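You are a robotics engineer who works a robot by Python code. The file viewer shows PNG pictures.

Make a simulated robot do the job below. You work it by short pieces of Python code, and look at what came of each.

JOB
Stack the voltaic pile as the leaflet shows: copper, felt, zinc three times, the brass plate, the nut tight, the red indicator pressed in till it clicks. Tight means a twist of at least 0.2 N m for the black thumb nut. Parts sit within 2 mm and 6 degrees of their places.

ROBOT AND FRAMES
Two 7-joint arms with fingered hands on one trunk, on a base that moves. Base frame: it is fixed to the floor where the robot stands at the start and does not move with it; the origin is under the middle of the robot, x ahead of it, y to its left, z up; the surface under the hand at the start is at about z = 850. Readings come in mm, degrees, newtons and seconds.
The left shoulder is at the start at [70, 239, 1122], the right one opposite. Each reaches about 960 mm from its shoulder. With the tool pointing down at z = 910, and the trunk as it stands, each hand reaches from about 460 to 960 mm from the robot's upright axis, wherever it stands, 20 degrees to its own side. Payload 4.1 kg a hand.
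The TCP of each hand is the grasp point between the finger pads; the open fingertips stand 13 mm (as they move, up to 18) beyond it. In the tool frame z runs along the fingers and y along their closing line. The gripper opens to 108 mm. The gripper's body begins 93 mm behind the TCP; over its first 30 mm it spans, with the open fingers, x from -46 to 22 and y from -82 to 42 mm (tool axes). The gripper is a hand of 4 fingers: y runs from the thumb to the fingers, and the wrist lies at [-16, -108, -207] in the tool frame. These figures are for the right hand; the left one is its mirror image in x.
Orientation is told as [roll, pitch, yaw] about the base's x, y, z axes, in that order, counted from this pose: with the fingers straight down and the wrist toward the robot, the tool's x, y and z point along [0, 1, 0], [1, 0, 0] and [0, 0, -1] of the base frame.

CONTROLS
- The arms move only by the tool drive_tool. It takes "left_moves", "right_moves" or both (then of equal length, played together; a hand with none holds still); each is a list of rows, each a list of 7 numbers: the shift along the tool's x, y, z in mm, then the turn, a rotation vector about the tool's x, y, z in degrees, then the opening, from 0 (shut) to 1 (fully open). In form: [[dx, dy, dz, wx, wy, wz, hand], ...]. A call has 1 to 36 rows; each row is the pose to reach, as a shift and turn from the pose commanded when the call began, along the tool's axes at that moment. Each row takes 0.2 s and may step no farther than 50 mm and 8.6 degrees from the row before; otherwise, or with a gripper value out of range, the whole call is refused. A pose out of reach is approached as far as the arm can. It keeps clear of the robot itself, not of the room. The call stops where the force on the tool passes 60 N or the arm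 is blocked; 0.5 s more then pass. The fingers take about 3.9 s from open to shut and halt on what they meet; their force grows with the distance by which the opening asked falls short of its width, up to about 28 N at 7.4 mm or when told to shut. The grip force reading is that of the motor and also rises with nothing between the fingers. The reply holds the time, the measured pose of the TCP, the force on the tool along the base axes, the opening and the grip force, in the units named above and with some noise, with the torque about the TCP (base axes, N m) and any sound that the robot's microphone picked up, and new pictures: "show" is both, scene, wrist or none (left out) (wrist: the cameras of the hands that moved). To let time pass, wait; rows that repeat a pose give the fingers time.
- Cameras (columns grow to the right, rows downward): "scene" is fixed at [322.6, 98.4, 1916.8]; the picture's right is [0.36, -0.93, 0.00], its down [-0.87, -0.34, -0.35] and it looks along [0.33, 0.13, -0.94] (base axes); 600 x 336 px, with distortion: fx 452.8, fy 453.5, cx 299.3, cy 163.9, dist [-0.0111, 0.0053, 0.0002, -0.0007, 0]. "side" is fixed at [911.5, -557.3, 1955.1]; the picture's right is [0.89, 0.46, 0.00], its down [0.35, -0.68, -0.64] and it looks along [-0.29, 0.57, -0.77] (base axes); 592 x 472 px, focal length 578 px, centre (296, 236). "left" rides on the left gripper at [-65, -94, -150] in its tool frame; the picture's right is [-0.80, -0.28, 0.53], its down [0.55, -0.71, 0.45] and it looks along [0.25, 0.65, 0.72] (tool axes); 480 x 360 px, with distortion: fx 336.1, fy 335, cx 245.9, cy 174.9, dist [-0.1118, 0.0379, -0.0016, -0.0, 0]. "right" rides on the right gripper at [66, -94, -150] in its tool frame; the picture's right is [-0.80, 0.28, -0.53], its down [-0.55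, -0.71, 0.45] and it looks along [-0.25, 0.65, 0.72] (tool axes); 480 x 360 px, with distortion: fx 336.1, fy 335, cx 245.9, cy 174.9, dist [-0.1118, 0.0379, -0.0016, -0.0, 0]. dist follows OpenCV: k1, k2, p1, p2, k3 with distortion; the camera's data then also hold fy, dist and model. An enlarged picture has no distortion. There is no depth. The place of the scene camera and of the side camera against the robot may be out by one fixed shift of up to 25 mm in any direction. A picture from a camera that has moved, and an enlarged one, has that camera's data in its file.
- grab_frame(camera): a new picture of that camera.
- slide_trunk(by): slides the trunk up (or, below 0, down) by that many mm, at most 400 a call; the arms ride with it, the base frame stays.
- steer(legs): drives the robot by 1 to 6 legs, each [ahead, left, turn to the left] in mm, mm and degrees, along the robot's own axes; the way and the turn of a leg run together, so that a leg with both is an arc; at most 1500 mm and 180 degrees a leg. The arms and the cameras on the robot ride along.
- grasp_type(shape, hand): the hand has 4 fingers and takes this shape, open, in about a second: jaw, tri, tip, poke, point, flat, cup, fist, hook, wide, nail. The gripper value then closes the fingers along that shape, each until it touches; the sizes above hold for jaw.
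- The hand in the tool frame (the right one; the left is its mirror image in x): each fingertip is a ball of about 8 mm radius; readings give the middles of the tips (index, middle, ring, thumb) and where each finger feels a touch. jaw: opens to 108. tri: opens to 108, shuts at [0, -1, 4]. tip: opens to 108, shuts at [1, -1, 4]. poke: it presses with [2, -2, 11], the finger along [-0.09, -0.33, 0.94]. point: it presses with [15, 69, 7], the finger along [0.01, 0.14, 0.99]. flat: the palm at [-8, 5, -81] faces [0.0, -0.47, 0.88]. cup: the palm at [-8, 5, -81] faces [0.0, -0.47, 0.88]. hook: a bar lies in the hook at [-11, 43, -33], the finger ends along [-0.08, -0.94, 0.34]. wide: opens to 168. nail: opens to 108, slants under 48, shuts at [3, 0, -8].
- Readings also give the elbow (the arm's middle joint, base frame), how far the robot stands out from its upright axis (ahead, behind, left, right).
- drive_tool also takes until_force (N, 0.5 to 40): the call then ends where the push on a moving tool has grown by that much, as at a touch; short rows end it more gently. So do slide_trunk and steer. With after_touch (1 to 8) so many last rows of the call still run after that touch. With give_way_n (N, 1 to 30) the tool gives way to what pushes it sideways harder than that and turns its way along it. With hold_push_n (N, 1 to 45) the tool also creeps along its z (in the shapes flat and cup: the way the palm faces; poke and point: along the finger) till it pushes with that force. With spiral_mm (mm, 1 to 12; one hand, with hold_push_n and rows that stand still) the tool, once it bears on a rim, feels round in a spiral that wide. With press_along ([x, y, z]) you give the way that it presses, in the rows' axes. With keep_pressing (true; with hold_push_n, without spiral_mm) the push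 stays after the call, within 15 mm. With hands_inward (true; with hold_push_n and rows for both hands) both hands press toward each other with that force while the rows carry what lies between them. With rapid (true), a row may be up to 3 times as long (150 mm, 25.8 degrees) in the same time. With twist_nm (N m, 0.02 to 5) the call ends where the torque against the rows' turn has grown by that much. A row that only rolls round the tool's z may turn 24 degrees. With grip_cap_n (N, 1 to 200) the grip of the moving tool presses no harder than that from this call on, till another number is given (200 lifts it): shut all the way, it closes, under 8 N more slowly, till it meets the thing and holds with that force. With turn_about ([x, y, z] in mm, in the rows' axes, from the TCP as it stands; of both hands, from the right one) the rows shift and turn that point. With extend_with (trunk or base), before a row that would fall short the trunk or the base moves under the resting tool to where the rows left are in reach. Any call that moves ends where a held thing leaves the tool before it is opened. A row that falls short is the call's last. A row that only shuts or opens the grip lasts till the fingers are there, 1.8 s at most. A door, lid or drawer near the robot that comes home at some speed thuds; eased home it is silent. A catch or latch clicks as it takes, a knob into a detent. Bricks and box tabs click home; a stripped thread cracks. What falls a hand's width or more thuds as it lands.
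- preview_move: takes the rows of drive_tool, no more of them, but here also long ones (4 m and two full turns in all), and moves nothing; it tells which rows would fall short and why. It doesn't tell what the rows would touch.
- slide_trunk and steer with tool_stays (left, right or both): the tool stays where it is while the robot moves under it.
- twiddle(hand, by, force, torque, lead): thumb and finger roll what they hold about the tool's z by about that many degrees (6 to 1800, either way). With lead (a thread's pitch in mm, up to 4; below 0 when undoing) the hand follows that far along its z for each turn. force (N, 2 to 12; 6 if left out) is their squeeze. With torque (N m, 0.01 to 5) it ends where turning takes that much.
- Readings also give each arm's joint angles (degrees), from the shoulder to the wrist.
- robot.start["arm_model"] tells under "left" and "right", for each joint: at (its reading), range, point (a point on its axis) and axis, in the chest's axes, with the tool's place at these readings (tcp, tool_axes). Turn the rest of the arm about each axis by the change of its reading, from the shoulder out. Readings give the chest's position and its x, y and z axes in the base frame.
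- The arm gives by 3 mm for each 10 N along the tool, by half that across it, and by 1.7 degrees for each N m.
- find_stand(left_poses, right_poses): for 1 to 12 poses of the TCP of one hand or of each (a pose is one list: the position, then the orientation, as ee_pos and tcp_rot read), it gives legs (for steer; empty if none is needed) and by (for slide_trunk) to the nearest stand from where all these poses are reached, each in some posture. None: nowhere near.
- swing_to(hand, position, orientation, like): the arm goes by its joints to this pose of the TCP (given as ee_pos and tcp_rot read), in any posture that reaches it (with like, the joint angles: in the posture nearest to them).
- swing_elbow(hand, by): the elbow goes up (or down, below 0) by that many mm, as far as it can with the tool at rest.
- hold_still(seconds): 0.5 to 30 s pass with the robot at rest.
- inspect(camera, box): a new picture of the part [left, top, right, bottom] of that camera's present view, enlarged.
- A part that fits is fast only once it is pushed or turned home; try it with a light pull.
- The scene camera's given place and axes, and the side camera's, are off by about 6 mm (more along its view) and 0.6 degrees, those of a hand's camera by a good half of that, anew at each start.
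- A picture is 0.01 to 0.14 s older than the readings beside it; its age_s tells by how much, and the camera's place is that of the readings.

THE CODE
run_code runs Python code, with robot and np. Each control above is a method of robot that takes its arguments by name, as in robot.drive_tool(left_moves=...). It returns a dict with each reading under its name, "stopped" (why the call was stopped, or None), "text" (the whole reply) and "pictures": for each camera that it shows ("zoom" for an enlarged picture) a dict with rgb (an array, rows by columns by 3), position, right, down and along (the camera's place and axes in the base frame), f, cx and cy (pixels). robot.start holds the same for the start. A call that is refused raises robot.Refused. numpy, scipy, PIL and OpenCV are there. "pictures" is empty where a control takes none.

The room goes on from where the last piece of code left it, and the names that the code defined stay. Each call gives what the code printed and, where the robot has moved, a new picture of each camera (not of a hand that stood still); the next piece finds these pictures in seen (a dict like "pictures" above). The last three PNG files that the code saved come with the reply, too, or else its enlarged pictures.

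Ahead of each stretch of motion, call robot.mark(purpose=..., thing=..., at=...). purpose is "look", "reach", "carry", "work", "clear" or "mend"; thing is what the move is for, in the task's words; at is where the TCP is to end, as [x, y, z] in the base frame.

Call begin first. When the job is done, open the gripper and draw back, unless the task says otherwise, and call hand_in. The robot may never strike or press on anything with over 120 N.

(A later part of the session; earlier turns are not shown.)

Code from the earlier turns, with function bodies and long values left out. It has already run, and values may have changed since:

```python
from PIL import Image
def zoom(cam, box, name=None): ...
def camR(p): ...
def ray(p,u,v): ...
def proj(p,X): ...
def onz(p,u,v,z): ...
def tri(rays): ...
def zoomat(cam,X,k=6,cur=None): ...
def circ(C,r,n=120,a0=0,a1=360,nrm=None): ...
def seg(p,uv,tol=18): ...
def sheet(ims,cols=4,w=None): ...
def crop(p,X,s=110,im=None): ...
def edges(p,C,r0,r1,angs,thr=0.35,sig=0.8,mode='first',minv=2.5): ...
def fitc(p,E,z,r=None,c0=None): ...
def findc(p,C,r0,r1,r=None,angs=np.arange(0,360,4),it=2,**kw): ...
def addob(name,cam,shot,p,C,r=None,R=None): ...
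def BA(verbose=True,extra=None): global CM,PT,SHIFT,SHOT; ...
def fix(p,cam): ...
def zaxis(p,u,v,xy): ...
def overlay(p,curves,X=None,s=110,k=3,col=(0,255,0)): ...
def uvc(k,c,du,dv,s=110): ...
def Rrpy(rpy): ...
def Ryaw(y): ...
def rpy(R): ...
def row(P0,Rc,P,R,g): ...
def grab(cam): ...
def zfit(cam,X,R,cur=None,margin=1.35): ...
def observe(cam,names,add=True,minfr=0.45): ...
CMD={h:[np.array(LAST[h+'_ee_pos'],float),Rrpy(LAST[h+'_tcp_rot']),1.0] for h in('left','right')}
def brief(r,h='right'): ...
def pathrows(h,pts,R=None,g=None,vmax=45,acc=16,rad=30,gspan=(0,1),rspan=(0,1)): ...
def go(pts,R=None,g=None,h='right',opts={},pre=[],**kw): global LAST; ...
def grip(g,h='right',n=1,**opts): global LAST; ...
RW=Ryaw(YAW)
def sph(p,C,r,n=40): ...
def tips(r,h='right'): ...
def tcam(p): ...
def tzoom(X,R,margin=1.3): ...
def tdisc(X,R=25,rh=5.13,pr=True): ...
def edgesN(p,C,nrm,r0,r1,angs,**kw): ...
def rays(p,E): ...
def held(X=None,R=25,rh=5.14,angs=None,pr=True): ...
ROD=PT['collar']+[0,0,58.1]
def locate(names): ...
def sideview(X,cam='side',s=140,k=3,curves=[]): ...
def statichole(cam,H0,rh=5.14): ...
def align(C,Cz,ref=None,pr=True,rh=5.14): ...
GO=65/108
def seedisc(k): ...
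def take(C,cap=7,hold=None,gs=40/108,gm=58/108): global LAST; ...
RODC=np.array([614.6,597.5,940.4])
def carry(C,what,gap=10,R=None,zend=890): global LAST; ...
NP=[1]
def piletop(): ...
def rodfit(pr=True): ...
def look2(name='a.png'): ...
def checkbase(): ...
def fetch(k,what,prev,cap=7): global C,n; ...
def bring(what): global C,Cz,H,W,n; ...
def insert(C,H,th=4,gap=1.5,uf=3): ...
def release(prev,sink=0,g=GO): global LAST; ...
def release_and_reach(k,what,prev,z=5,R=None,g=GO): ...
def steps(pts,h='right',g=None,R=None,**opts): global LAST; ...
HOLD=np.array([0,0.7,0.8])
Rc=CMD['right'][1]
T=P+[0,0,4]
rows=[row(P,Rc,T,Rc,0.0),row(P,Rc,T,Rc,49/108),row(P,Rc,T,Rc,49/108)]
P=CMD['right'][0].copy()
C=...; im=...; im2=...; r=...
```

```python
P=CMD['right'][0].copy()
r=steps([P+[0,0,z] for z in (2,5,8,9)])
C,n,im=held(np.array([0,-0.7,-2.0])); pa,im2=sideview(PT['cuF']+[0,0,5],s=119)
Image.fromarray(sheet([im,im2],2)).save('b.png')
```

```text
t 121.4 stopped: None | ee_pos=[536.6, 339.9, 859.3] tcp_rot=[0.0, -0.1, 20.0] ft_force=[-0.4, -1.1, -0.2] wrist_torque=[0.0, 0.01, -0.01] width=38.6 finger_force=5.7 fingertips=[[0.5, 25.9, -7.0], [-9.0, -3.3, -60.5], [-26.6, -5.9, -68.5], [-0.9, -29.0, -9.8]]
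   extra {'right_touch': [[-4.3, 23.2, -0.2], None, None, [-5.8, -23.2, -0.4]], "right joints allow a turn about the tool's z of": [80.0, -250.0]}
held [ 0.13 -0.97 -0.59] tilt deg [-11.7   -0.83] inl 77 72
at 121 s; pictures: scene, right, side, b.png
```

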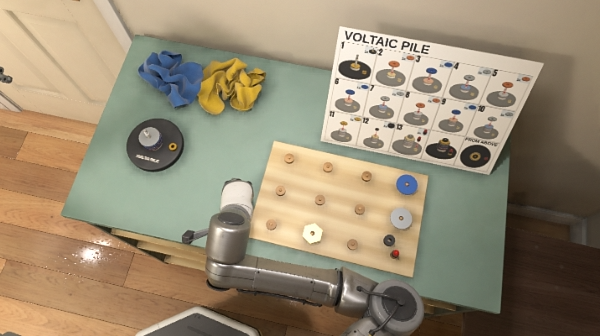

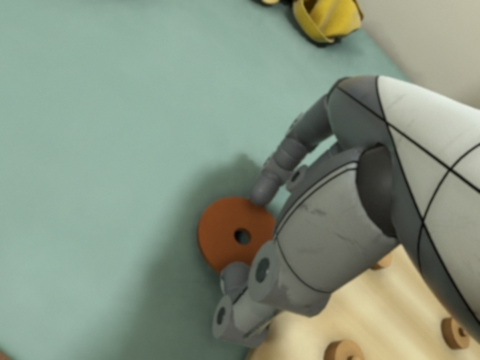

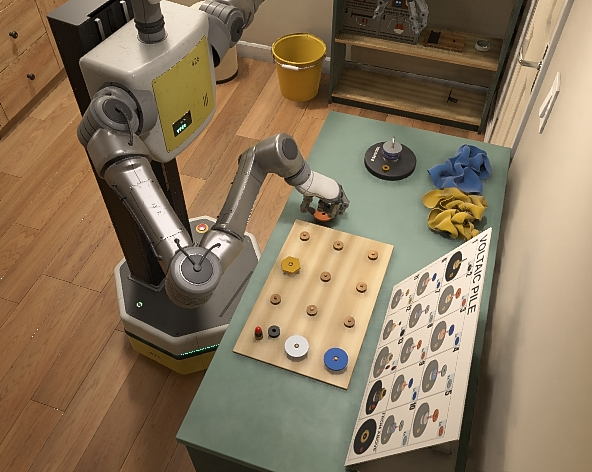

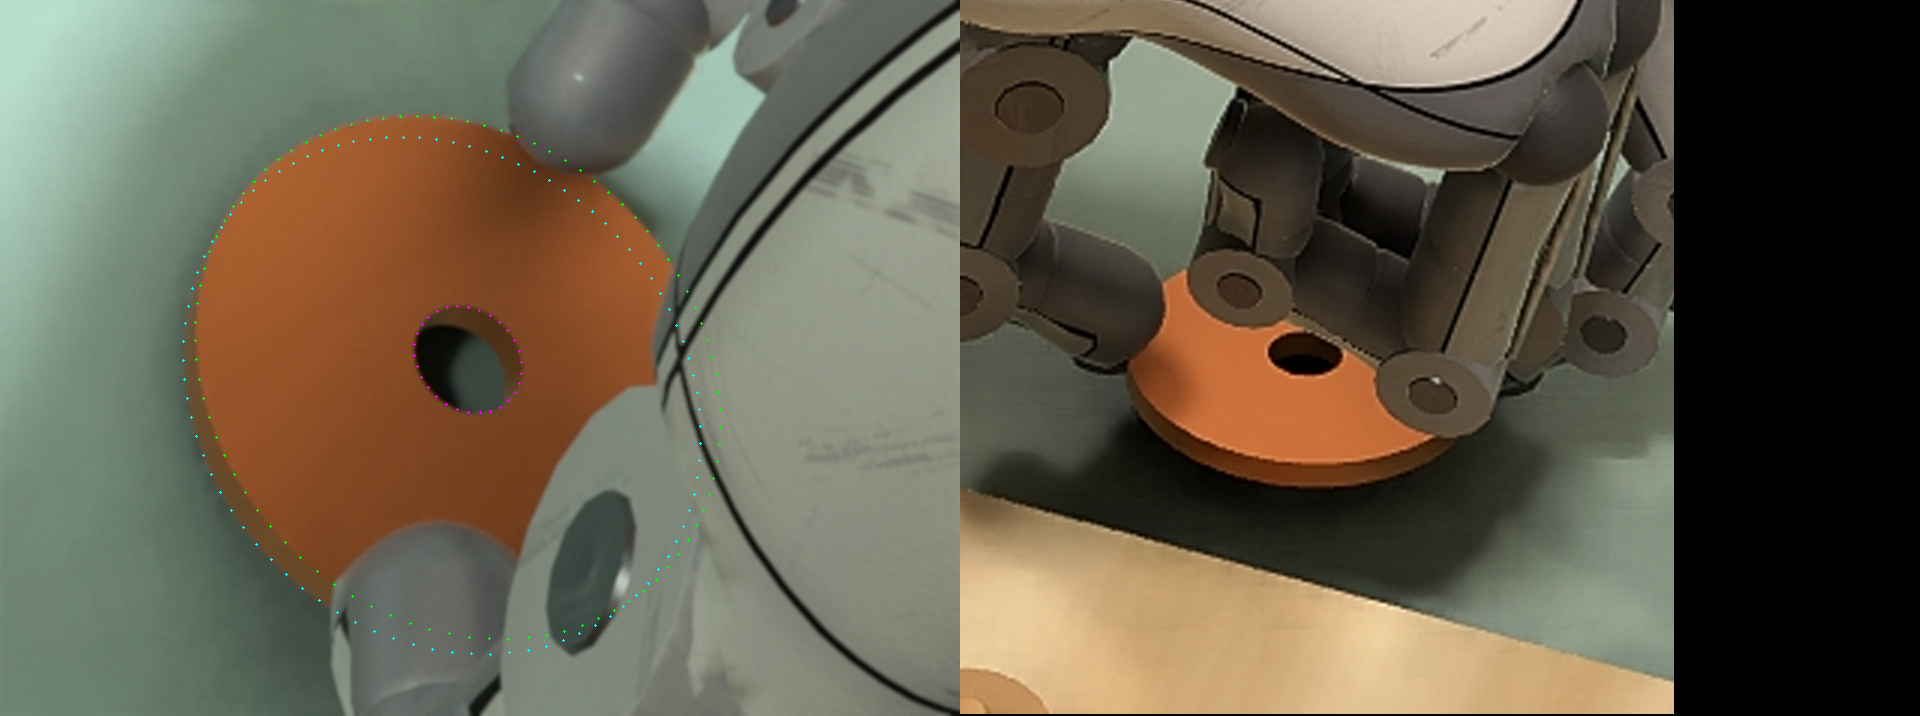

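```python
P=CMD['right'][0].copy(); Rc=CMD['right'][1]; g=CMD['right'][2]
T1=P-[0,0,6]; T2=T1+Rc@np.array([6.3,-0.6,0])
rows=[row(P,Rc,P-[0,0,4],Rc,g),row(P,Rc,T1,Rc,g),row(P,Rc,T1,Rc,49/108),row(P,Rc,(T1+T2)/2,Rc,49/108),row(P,Rc,T2,Rc,49/108)]
r=robot.drive_tool(right_moves=rows); LAST=r; brief(r); CMD['right']=[T2,Rc,49/108]
C,n,im=held(np.array([-6,0,-1.0])); pa,im2=sideview(PT['cuF']+[0,0,5],s=119)
Image.fromarray(sheet([im,im2],2)).save('a.png')
```

```text
t 123.5 stopped: None | ee_pos=[532.6, 345.1, 852.8] tcp_rot=[0.0, -0.1, 20.0] ft_force=[-0.9, -0.1, 0.2] wrist_torque=[0.02, 0.01, -0.03] width=48.9 finger_force=0.1 fingertips=[[-1.0, 31.6, -6.5], [-9.3, -4.1, -50.4], [-27.3, -7.5, -60.6], [-2.1, -33.2, -8.0]]
   extra {"right joints allow a turn about the tool's z of": [80.0, -250.0]}
held [-5.29  0.38 -1.08] tilt deg [-0.59 -0.15] inl 77 72
at 124 s; pictures: scene, right, side, a.png
```

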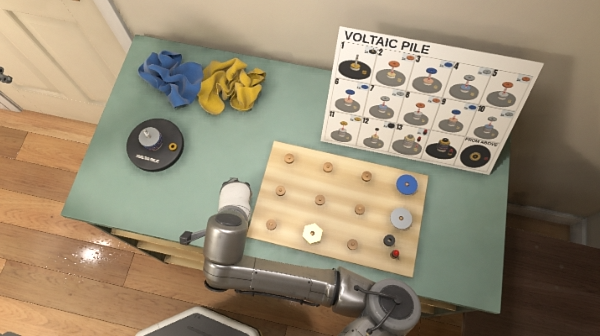

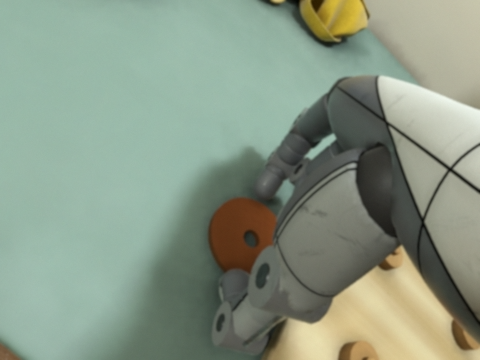

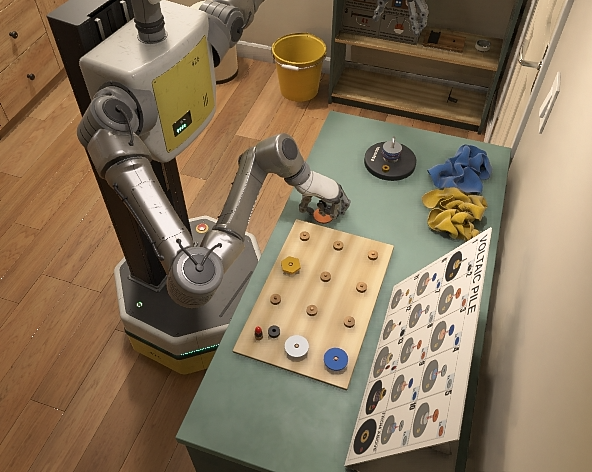

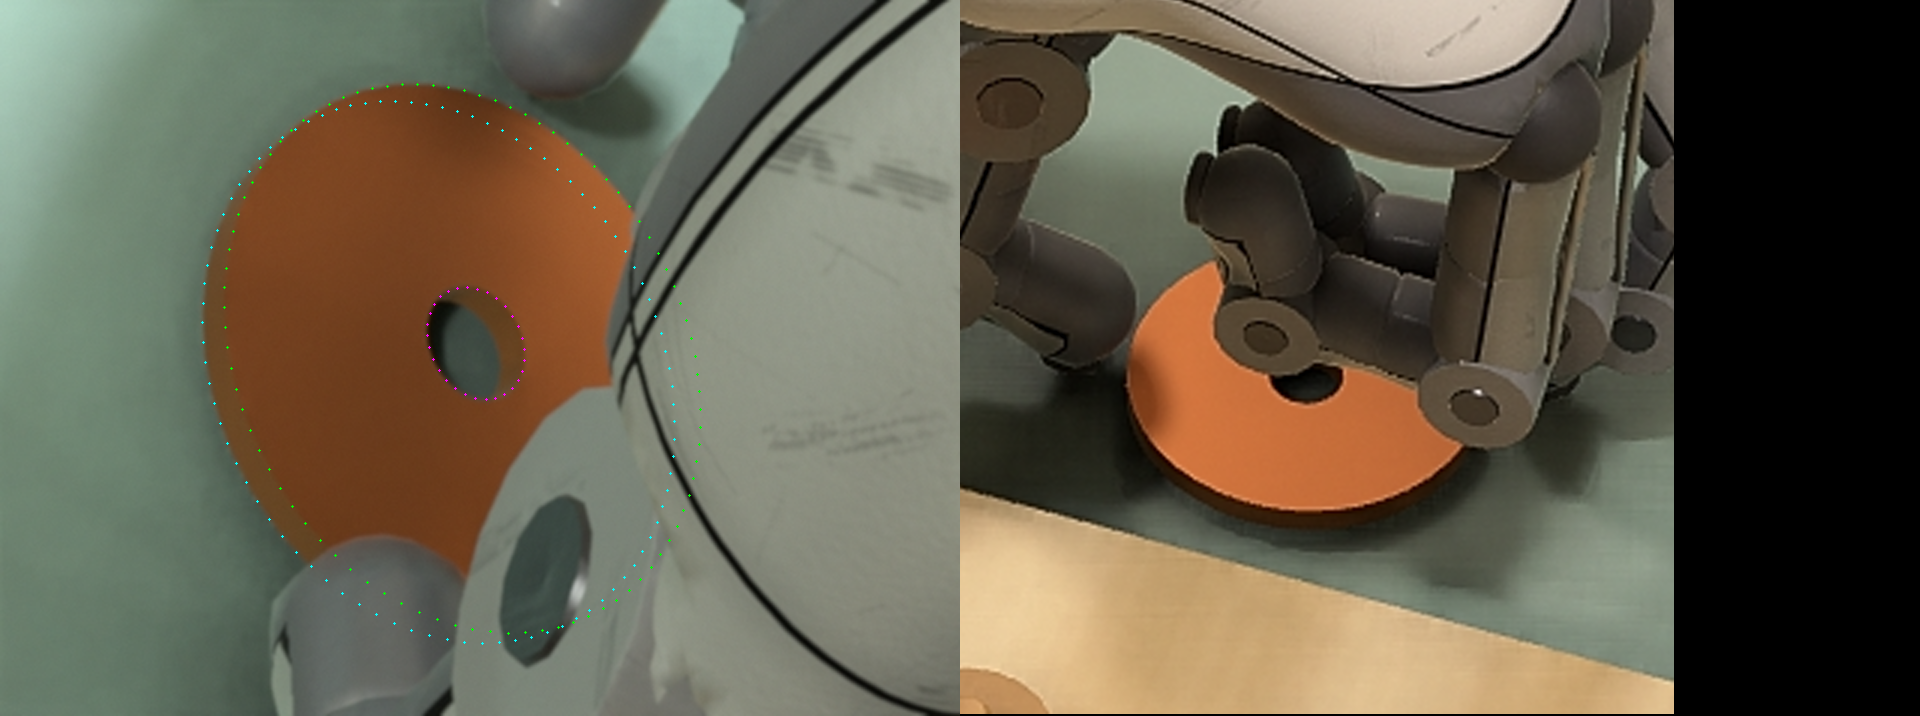

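```python
P=CMD['right'][0].copy(); T=P+Rc@np.array([1.2,0.6,0])
r=steps([T-[0,0,z] for z in (0.3,1.5,2,2,2)],hold_push_n=5)
r=grip(20/108,n=2,grip_cap_n=5,hold_push_n=5); CMD['right'][0][2]=r['right_ee_pos'][2]-1.3
C,n,im=held(np.array([-6,0,-3.0]))
if r['right_width']>34:
    P=CMD['right'][0].copy()
    r=steps([P+[0,0,z] for z in (2,5,8,10)])
C,n,im=held(np.array([-6,-0.7,-2.0])); pa,im2=sideview(PT['cuF']+[0,0,5],s=119)
Image.fromarray(sheet([im,im2],2)).save('b.png')
```

```text
t 125.0 stopped: None | ee_pos=[534.8, 347.3, 852.7] tcp_rot=[0.3, -0.4, 20.1] ft_force=[0.4, -1.1, 6.4] wrist_torque=[0.08, -0.13, -0.01] width=48.9 finger_force=0.1 fingertips=[[0.0, 31.8, -8.7], [-9.3, -4.1, -50.4], [-27.3, -7.5, -60.6], [-2.1, -32.6, -9.3]]
   extra {'left_mean force': [0.02, -0.23, 0.1], 'right_mean force': [-0.03, -0.46, 6.9], 'right_touch': [[3.6, 29.5, 0.9], None, None, [3.7, -30.6, 1.8]], "right joints allow a turn about the tool's z of": [80.0, -250.0]}
t 126.3 stopped: None | ee_pos=[534.3, 347.1, 852.7] tcp_rot=[0.0, -0.1, 20.1] ft_force=[-0.5, 1.0, 4.2] wrist_torque=[-0.04, 0.06, 0.05] width=40.8 finger_force=5.2 fingertips=[[1.5, 26.6, -8.3], [-8.7, -3.8, -57.4], [-27.6, -6.9, -66.4], [-0.2, -29.4, -9.1]]
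   extra {'left_mean force': [-0.23, 0.29, -0.15], 'right_mean force': [0.73, 0.68, 4.86], 'right_touch': [[-1.9, 23.0, -2.0], None, None, [-1.6, -23.4, -1.9]], "right joints allow a turn about the tool's z of": [80.0, -250.0]}
held [-7.3  -0.13 -2.67] tilt deg [-0.58  0.  ] inl 67 65
t 127.5 stopped: None | ee_pos=[532.5, 347.9, 858.9] tcp_rot=[0.0, -0.1, 20.1] ft_force=[0.5, 0.1, -0.6] wrist_torque=[-0.02, 0.0, 0.01] width=40.2 finger_force=5.1 fingertips=[[1.5, 26.6, -8.3], [-9.0, -2.8, -61.7], [-26.7, -5.4, -69.1], [-0.2, -29.4, -9.1]]
   extra {'right_touch': [[-4.2, 22.5, -0.8], None, None, [-6.7, -23.7, -0.4]], "right joints allow a turn about the tool's z of": [80.0, -250.0]}
held [-7.4  -0.19 -1.82] tilt deg [-1.95 -0.39] inl 67 66
at 128 s; pictures: scene, right, side, b.png
```

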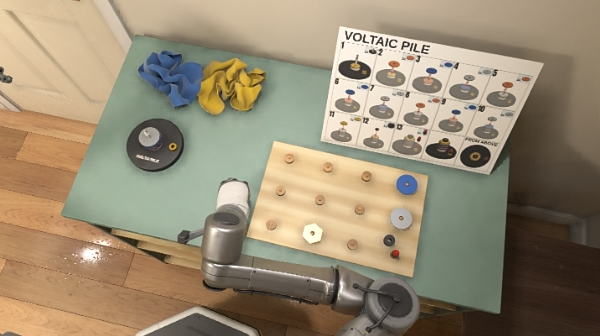

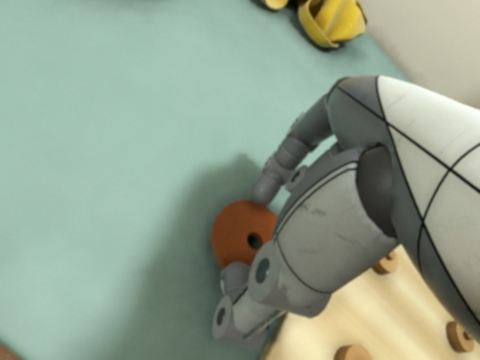

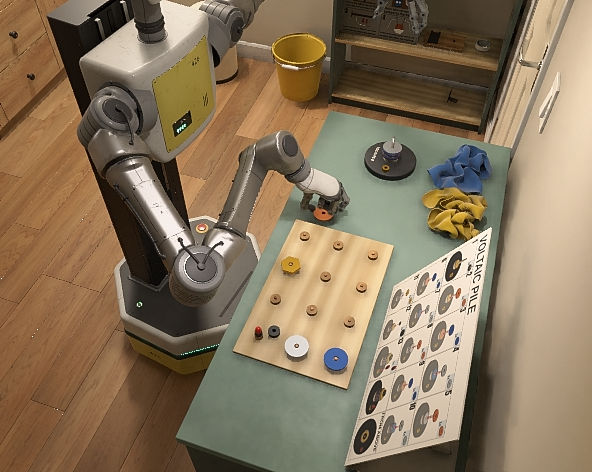

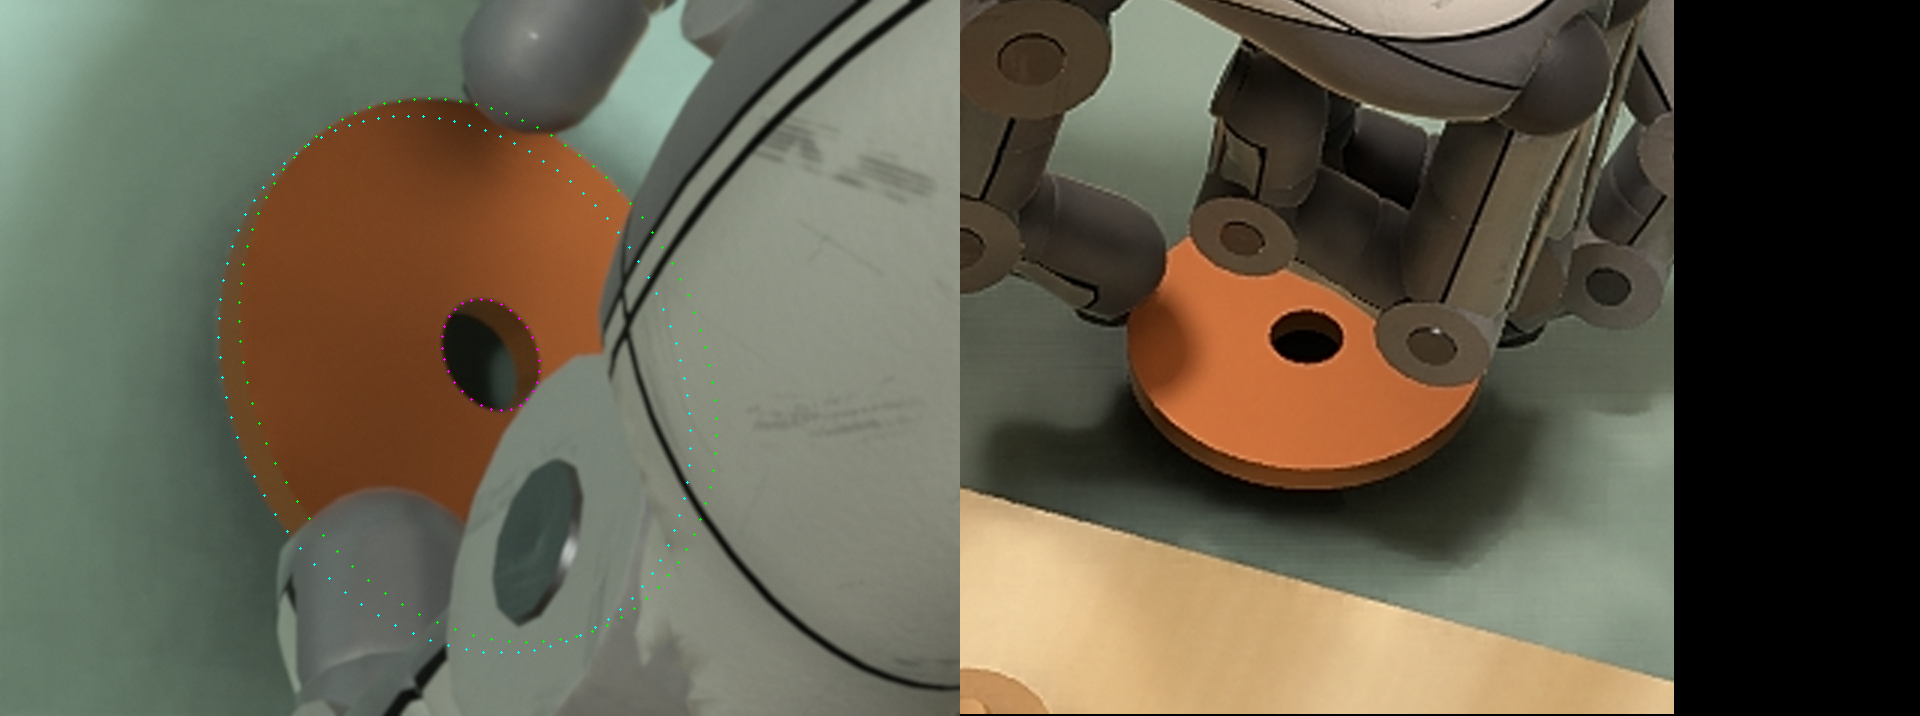

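```python
robot.mark(purpose='carry',thing='third copper disc',at=[613,605,912])
P=CMD['right'][0].copy()
r=go([P+[3,12,8],[570,470,876]],acc=5,vmax=25,rad=8)
C,n,im=held(C); pa,im2=sideview(np.array(r['right_ee_pos']),s=119)
Image.fromarray(sheet([im,im2],2)).save('b.png')
```

```text
t 129.8 stopped: None | ee_pos=[568.7, 471.4, 873.0] tcp_rot=[0.0, 0.0, 20.1] ft_force=[-0.1, -0.9, -0.8] wrist_torque=[-0.02, 0.0, -0.01] width=40.2 finger_force=4.6 fingertips=[[1.5, 26.6, -8.3], [-9.0, -2.8, -61.7], [-26.7, -5.4, -69.1], [-0.2, -29.4, -9.1]]
   extra {'right_touch': [[-4.6, 22.9, -1.0], None, None, [-6.1, -24.0, -1.3]], "right joints allow a turn about the tool's z of": [90.0, -240.0]}
held [-7.36 -0.2  -1.8 ] tilt deg [-2.07 -0.49] inl 70 66
at 130 s; pictures: scene, right, side, b.png
```

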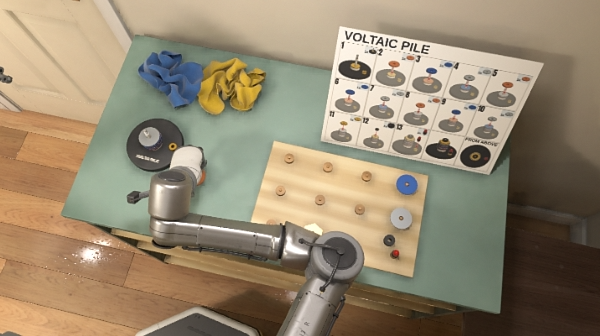

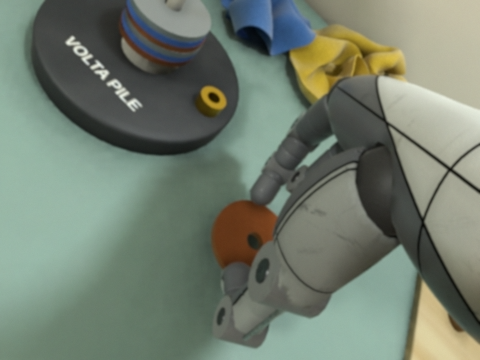

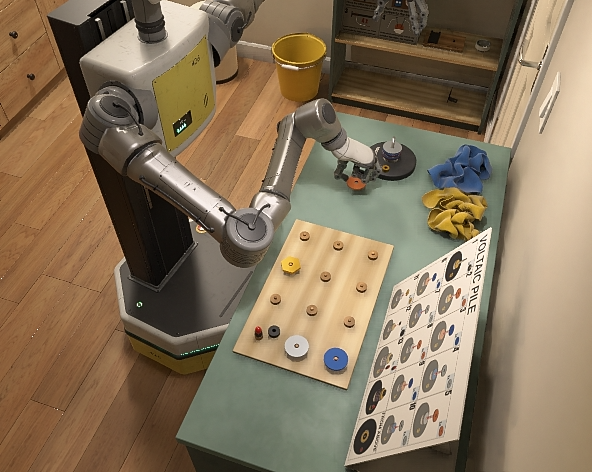

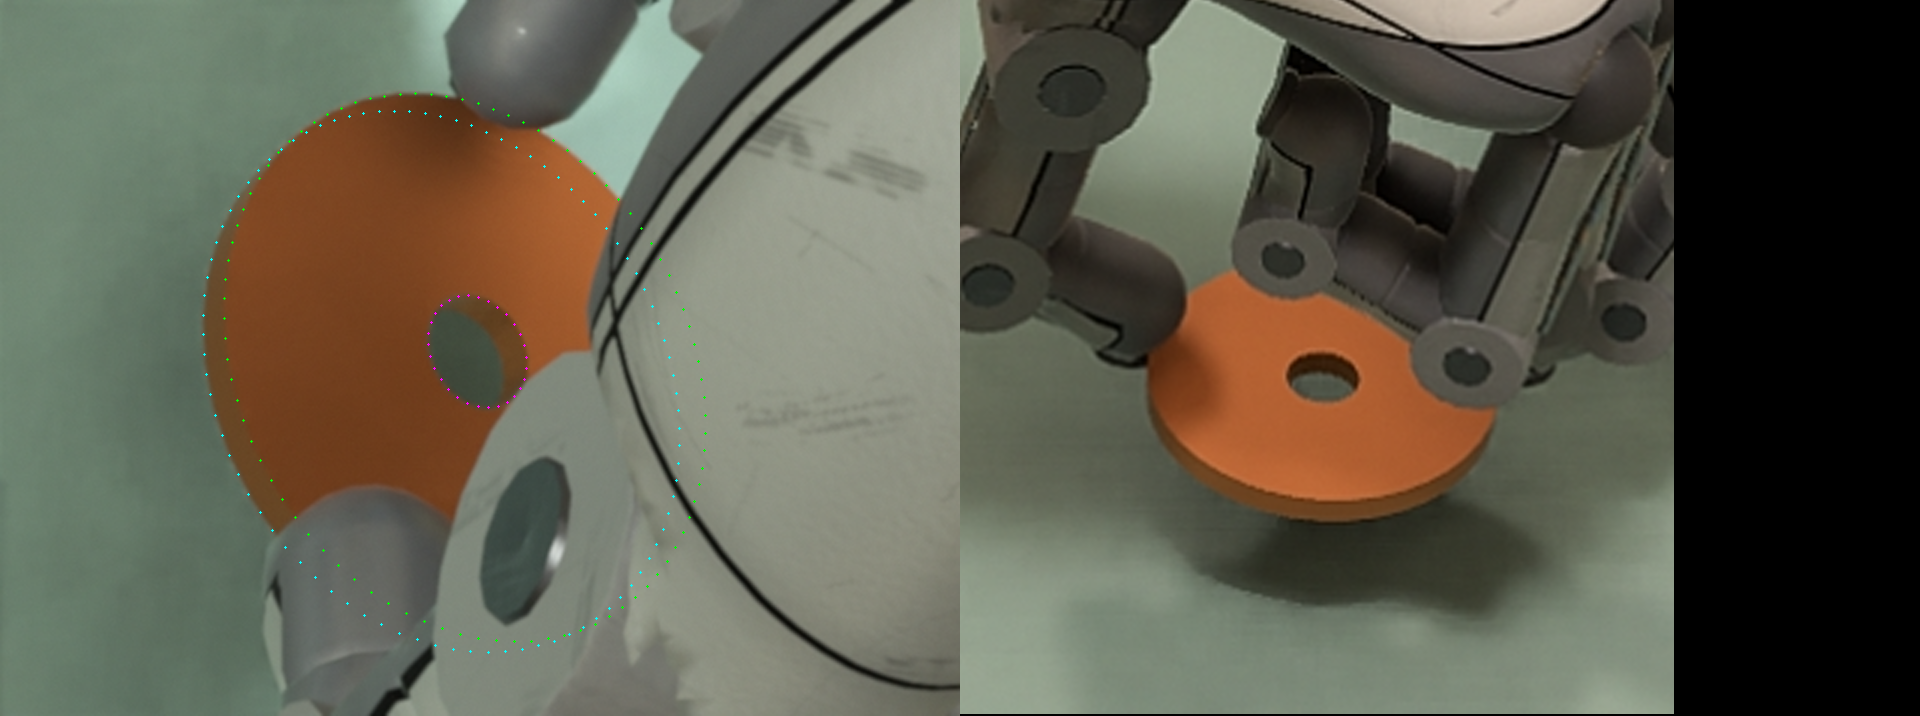

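```python
CMD['right'][0][2]-=2.2
P=CMD['right'][0].copy(); T=RODC-RW@C+[0,0,10]
r=go([[588,520,T[2]+12],T+[0,0,12],T],acc=5,vmax=25,rad=[35,10])
if not r['stopped']:
    C,n,im=held(C); W,Cz,im2=rodfit(); H=align(C,Cz,W)
    pa,im2=sideview(ROD-[0,0,5],s=119); Image.fromarray(sheet([im,im2],2)).save('a.png')
```

```text
t 132.7 stopped: None | ee_pos=[611.2, 608.0, 949.6] tcp_rot=[0.0, 0.0, 20.1] ft_force=[1.2, 0.1, -0.7] wrist_torque=[0.02, -0.01, 0.03] width=40.2 finger_force=5.1 fingertips=[[0.7, 26.8, -8.5], [-9.0, -2.8, -61.7], [-26.7, -5.4, -69.1], [-0.2, -29.4, -9.1]]
   extra {'right_touch': [[-4.7, 23.3, -1.1], None, None, [-6.3, -23.7, -1.0]], "right joints allow a turn about the tool's z of": [60.0, -120.0]}
held [-7.55  0.1  -1.42] tilt deg [-2.35 -0.07] inl 71 61
pile top [ 0.01  0.57 24.  ] 87 in tool [-7.95 -0.41 43.92] by size [-8.01 -0.32 44.1 ] 60
hand [ 0.25  1.15 11.42] side [-0.74  2.09 11.42] 5.12 89 fused [-0.45  1.28 12.13]
at 133 s; pictures: scene, right, side, a.png
```

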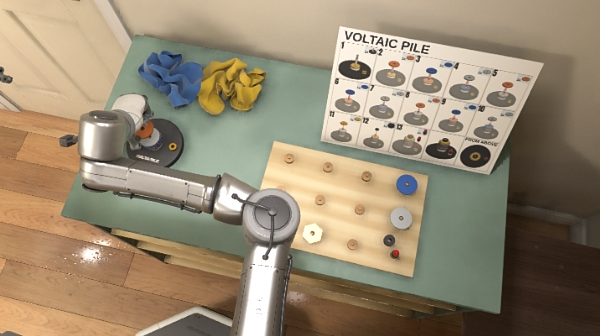

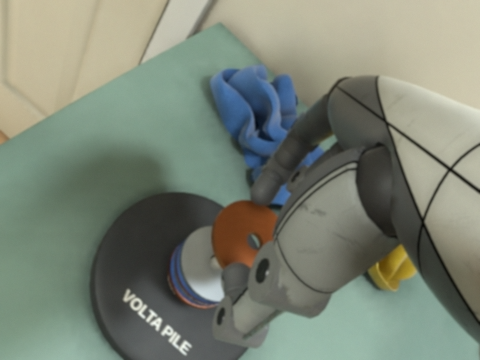

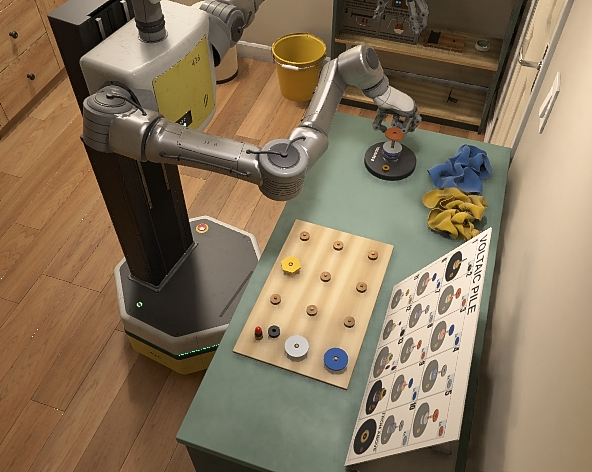

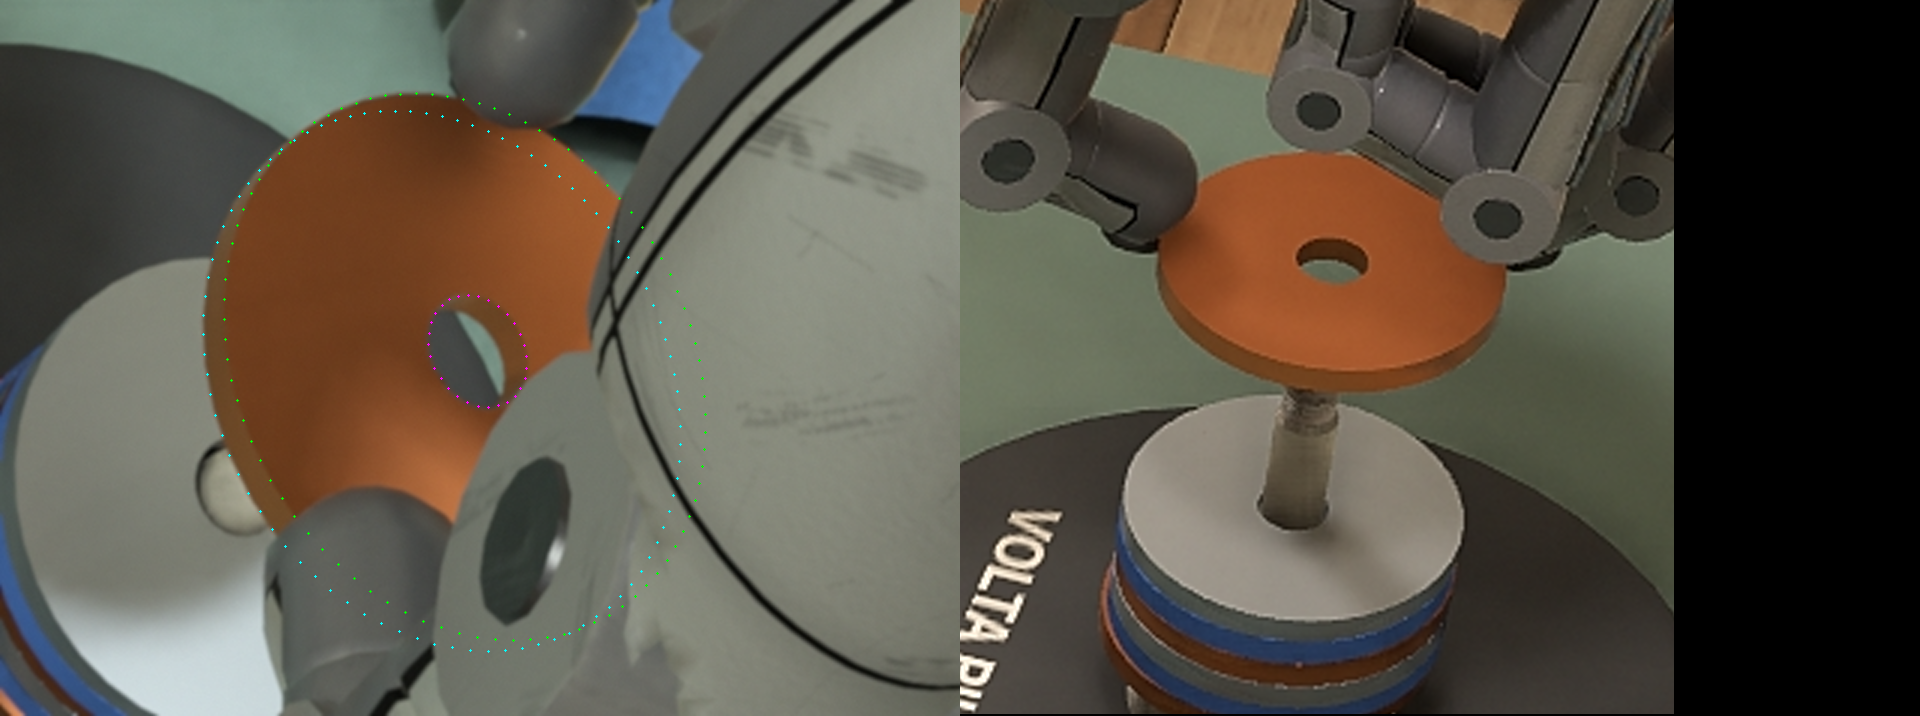

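```python
P=CMD['right'][0].copy(); T=P+(ROD-H)*[0.8,0.8,1]
r=steps([T+[0,0,z] for z in (9,6.5,6)])
C,n,im=held(C); W,Cz,im2=rodfit(); H=align(C,Cz,W)
if np.linalg.norm((H-ROD)[:2])<1.6:
    P=CMD['right'][0].copy(); T=P+(ROD-H)*[0.6,0.6,1]; RODC[2]=(T+RW@C)[2]; print(T+RW@C)
    r=steps([T+[0,0,z] for z in (4.5,3,1,-2,-6,-10,-12.5,-15,-19,-23,-26,-28)],until_force=2.2)
pa,im2=sideview(ROD-[0,0,20],s=119); p,raw=tzoom(C,25); Image.fromarray(sheet([overlay(p,[circ(C,25,60,nrm=n)],k=2),im2],2)).save('a.png')
```

```text
t 133.5 stopped: None | ee_pos=[612.1, 605.9, 944.2] tcp_rot=[0.0, 0.0, 20.1] ft_force=[-0.2, -0.6, -0.2] wrist_torque=[0.01, -0.01, 0.01] width=40.2 finger_force=5.0 fingertips=[[0.7, 26.8, -8.5], [-9.0, -2.8, -61.7], [-26.7, -5.4, -69.1], [-0.2, -29.4, -9.1]]
   extra {'right_touch': [[-4.0, 22.8, -1.6], None, None, [-5.2, -23.9, -0.8]], "right joints allow a turn about the tool's z of": [60.0, -120.0]}
held [-7.44 -0.09 -1.69] tilt deg [-2.24 -0.37] inl 70 58
pile top [-0.    0.58 24.  ] 73 in tool [-6.78  0.52 38.52] by size [-6.47  0.1  37.7 ] 60
hand [ 0.15 -0.4   5.29] side [-0.17 -0.34  5.29] 5.04 89 fused [-0.09 -0.43  5.41]
[615.3  596.36 938.75]
t 136.4 stopped: None | ee_pos=[610.5, 605.0, 910.8] tcp_rot=[0.0, -0.1, 20.1] ft_force=[2.4, 1.1, 0.6] wrist_torque=[0.01, -0.02, 0.01] width=40.1 finger_force=4.9 fingertips=[[-0.2, 26.8, -8.2], [-9.0, -2.8, -61.7], [-26.7, -5.4, -69.1], [-0.2, -29.4, -9.1]]
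   extra {'right_touch': [[-3.8, 23.7, -0.9], None, None, [-6.2, -24.1, -1.0]], "right joints allow a turn about the tool's z of": [60.0, -120.0]}
at 136 s; pictures: scene, right, side, a.png
```

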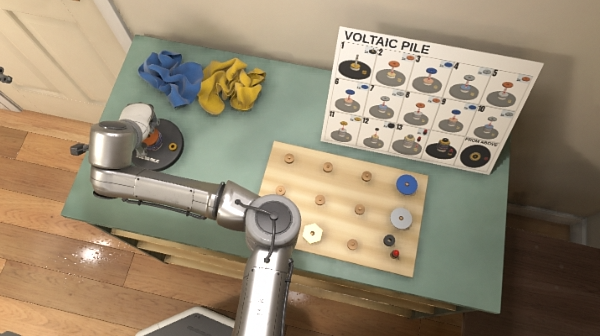

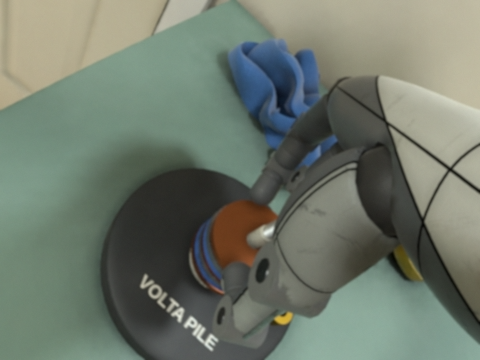

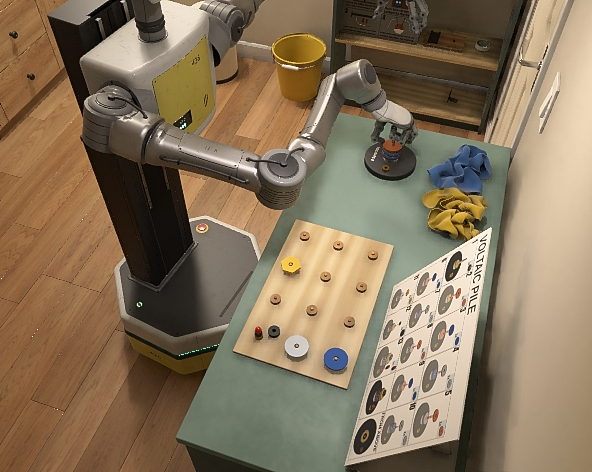

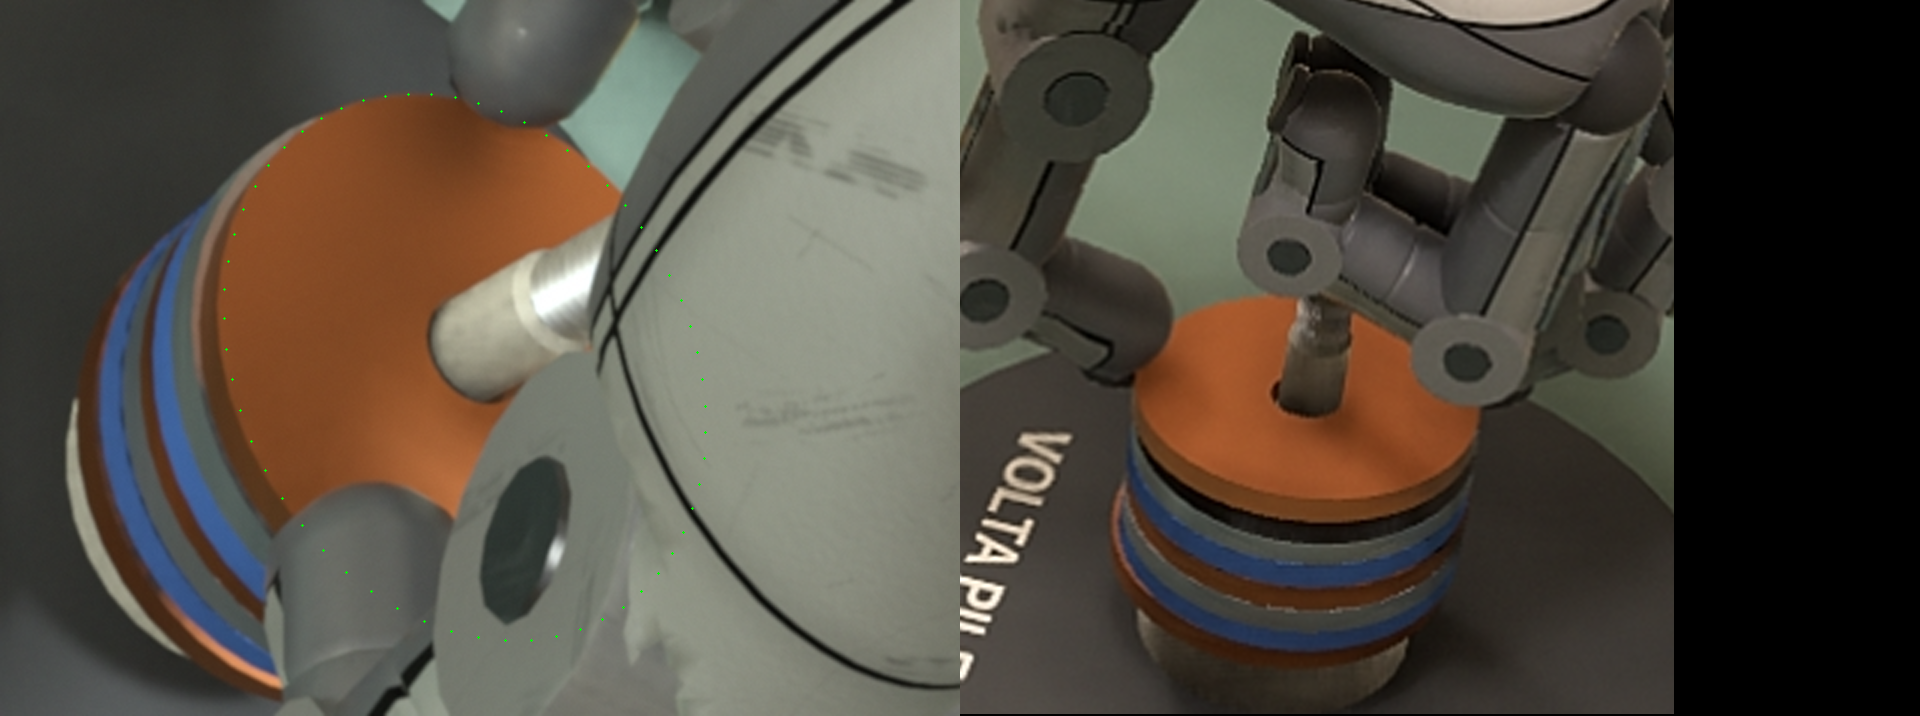

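```python
P=CMD['right'][0].copy(); Rc=CMD['right'][1]
robot.mark(purpose='clear',thing='third copper disc',at=[float(P[0]),float(P[1]),965])
r=steps([P+[0.7,0.3,1],P+[0.7,0.3,3],P+[0.7,0.3,6]],g=56/108)
P=CMD['right'][0].copy(); T=PT['fe3']+[-3,-1.5,5]
robot.mark(purpose='reach',thing='third felt disc',at=[*map(float,PT['fe3'])])
r=go([[P[0],P[1],972],[T[0]-12,T[1]+10,945]],rad=[18],acc=12,g=0.9,gspan=(0.1,0.9)); NP[0]+=1
r=robot.grasp_type(shape='tri',hand='right'); LAST=r; brief(r); CMD['right'][2]=1.0
r=go([[T[0]-3,T[1]+2,915],T+[0,0,15],T],g=GO,acc=5,vmax=10,gspan=(0,0.3),rad=10)
checkbase()
C,n,im=seedisc('fe3'); pa,im2=sideview(ROD-[0,0,35],s=119)
if not r['stopped'] and np.linalg.norm(C[:2])<5 and 2<C[2]<10:
    take(C,6,hold=HOLD+[0,0,0.3]); C,n,im=held()
Image.fromarray(sheet([im,im2],2)).save('a.png')
```

```text
t 137.5 stopped: None | ee_pos=[612.4, 605.7, 915.2] tcp_rot=[0.0, 0.0, 20.1] ft_force=[-0.1, 0.0, -0.1] wrist_torque=[-0.04, 0.0, -0.02] width=53.8 finger_force=0.1 fingertips=[[0.2, 35.6, -4.1], [-8.7, -3.8, -53.3], [-26.7, -6.3, -61.1], [-2.2, -34.5, -5.8]]
   extra {"right joints allow a turn about the tool's z of": [60.0, -120.0]}
t 141.8 stopped: None | ee_pos=[715.5, -6.9, 944.5] tcp_rot=[0.1, 0.0, 20.1] ft_force=[-0.2, 0.3, 0.4] wrist_torque=[0.01, 0.0, -0.02] width=98.9 finger_force=0.0 fingertips=[[-0.1, 55.6, 3.8], [-9.5, -3.7, -50.9], [-27.5, -7.2, -59.4], [-6.7, -56.2, 3.0]]
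   extra {"right joints allow a turn about the tool's z of": [190.0, -110.0]}
t 142.7 stopped: None | ee_pos=[715.7, -6.7, 944.7] tcp_rot=[0.1, -0.1, 20.1] ft_force=[-0.1, -0.3, 0.8] wrist_torque=[0.0, 0.0, 0.0] width=103.7 finger_force=0.1 fingertips=[[8.0, 57.1, 4.8], [-9.9, 58.0, 4.3], [-27.5, -7.2, -59.4], [-6.7, -61.4, 2.3]]
t 145.0 stopped: None | ee_pos=[731.5, -16.8, 878.1] tcp_rot=[0.0, -0.1, 20.1] ft_force=[-0.3, 0.7, -0.3] wrist_torque=[0.02, 0.0, 0.0] width=64.4 finger_force=0.1 fingertips=[[9.2, 40.8, 4.2], [-8.7, 40.3, 3.5], [-26.6, -6.4, -59.2], [-4.6, -39.9, 3.1]]
   extra {"right joints allow a turn about the tool's z of": [180.0, -100.0]}
side socket moved [0.05 0.  ] 90
scene socket moved [0.02 0.03] 90
pile top [-0.51 -0.43 28.  ] 85
held [-0.56  1.53  6.8 ] tilt deg [-0.42 -0.13] inl 85 72
t 147.1 stopped: None | ee_pos=[730.6, -15.0, 871.0] tcp_rot=[0.1, -0.1, 20.1] ft_force=[0.4, 0.1, -0.6] wrist_torque=[0.02, 0.0, 0.02] width=44.2 finger_force=6.0 fingertips=[[10.0, 29.1, 4.3], [-9.4, 29.7, 4.3], [-26.9, -6.9, -67.2], [-2.1, -29.6, 2.5]]
   extra {'left_mean force': [-0.23, 0.01, -0.24], 'right_mean force': [-0.13, -0.01, -0.22], 'right_touch': [[7.5, 23.5, 3.6], [-8.6, 23.6, 4.9], None, [-4.2, -24.1, 2.8]], "right joints allow a turn about the tool's z of": [180.0, -100.0]}
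cmd [732.31 -17.44 871.89]
held [-1.42  1.18 -0.36] tilt deg [0.53 0.11] inl 65 72
at 147 s; pictures: scene, right, side, a.png
```

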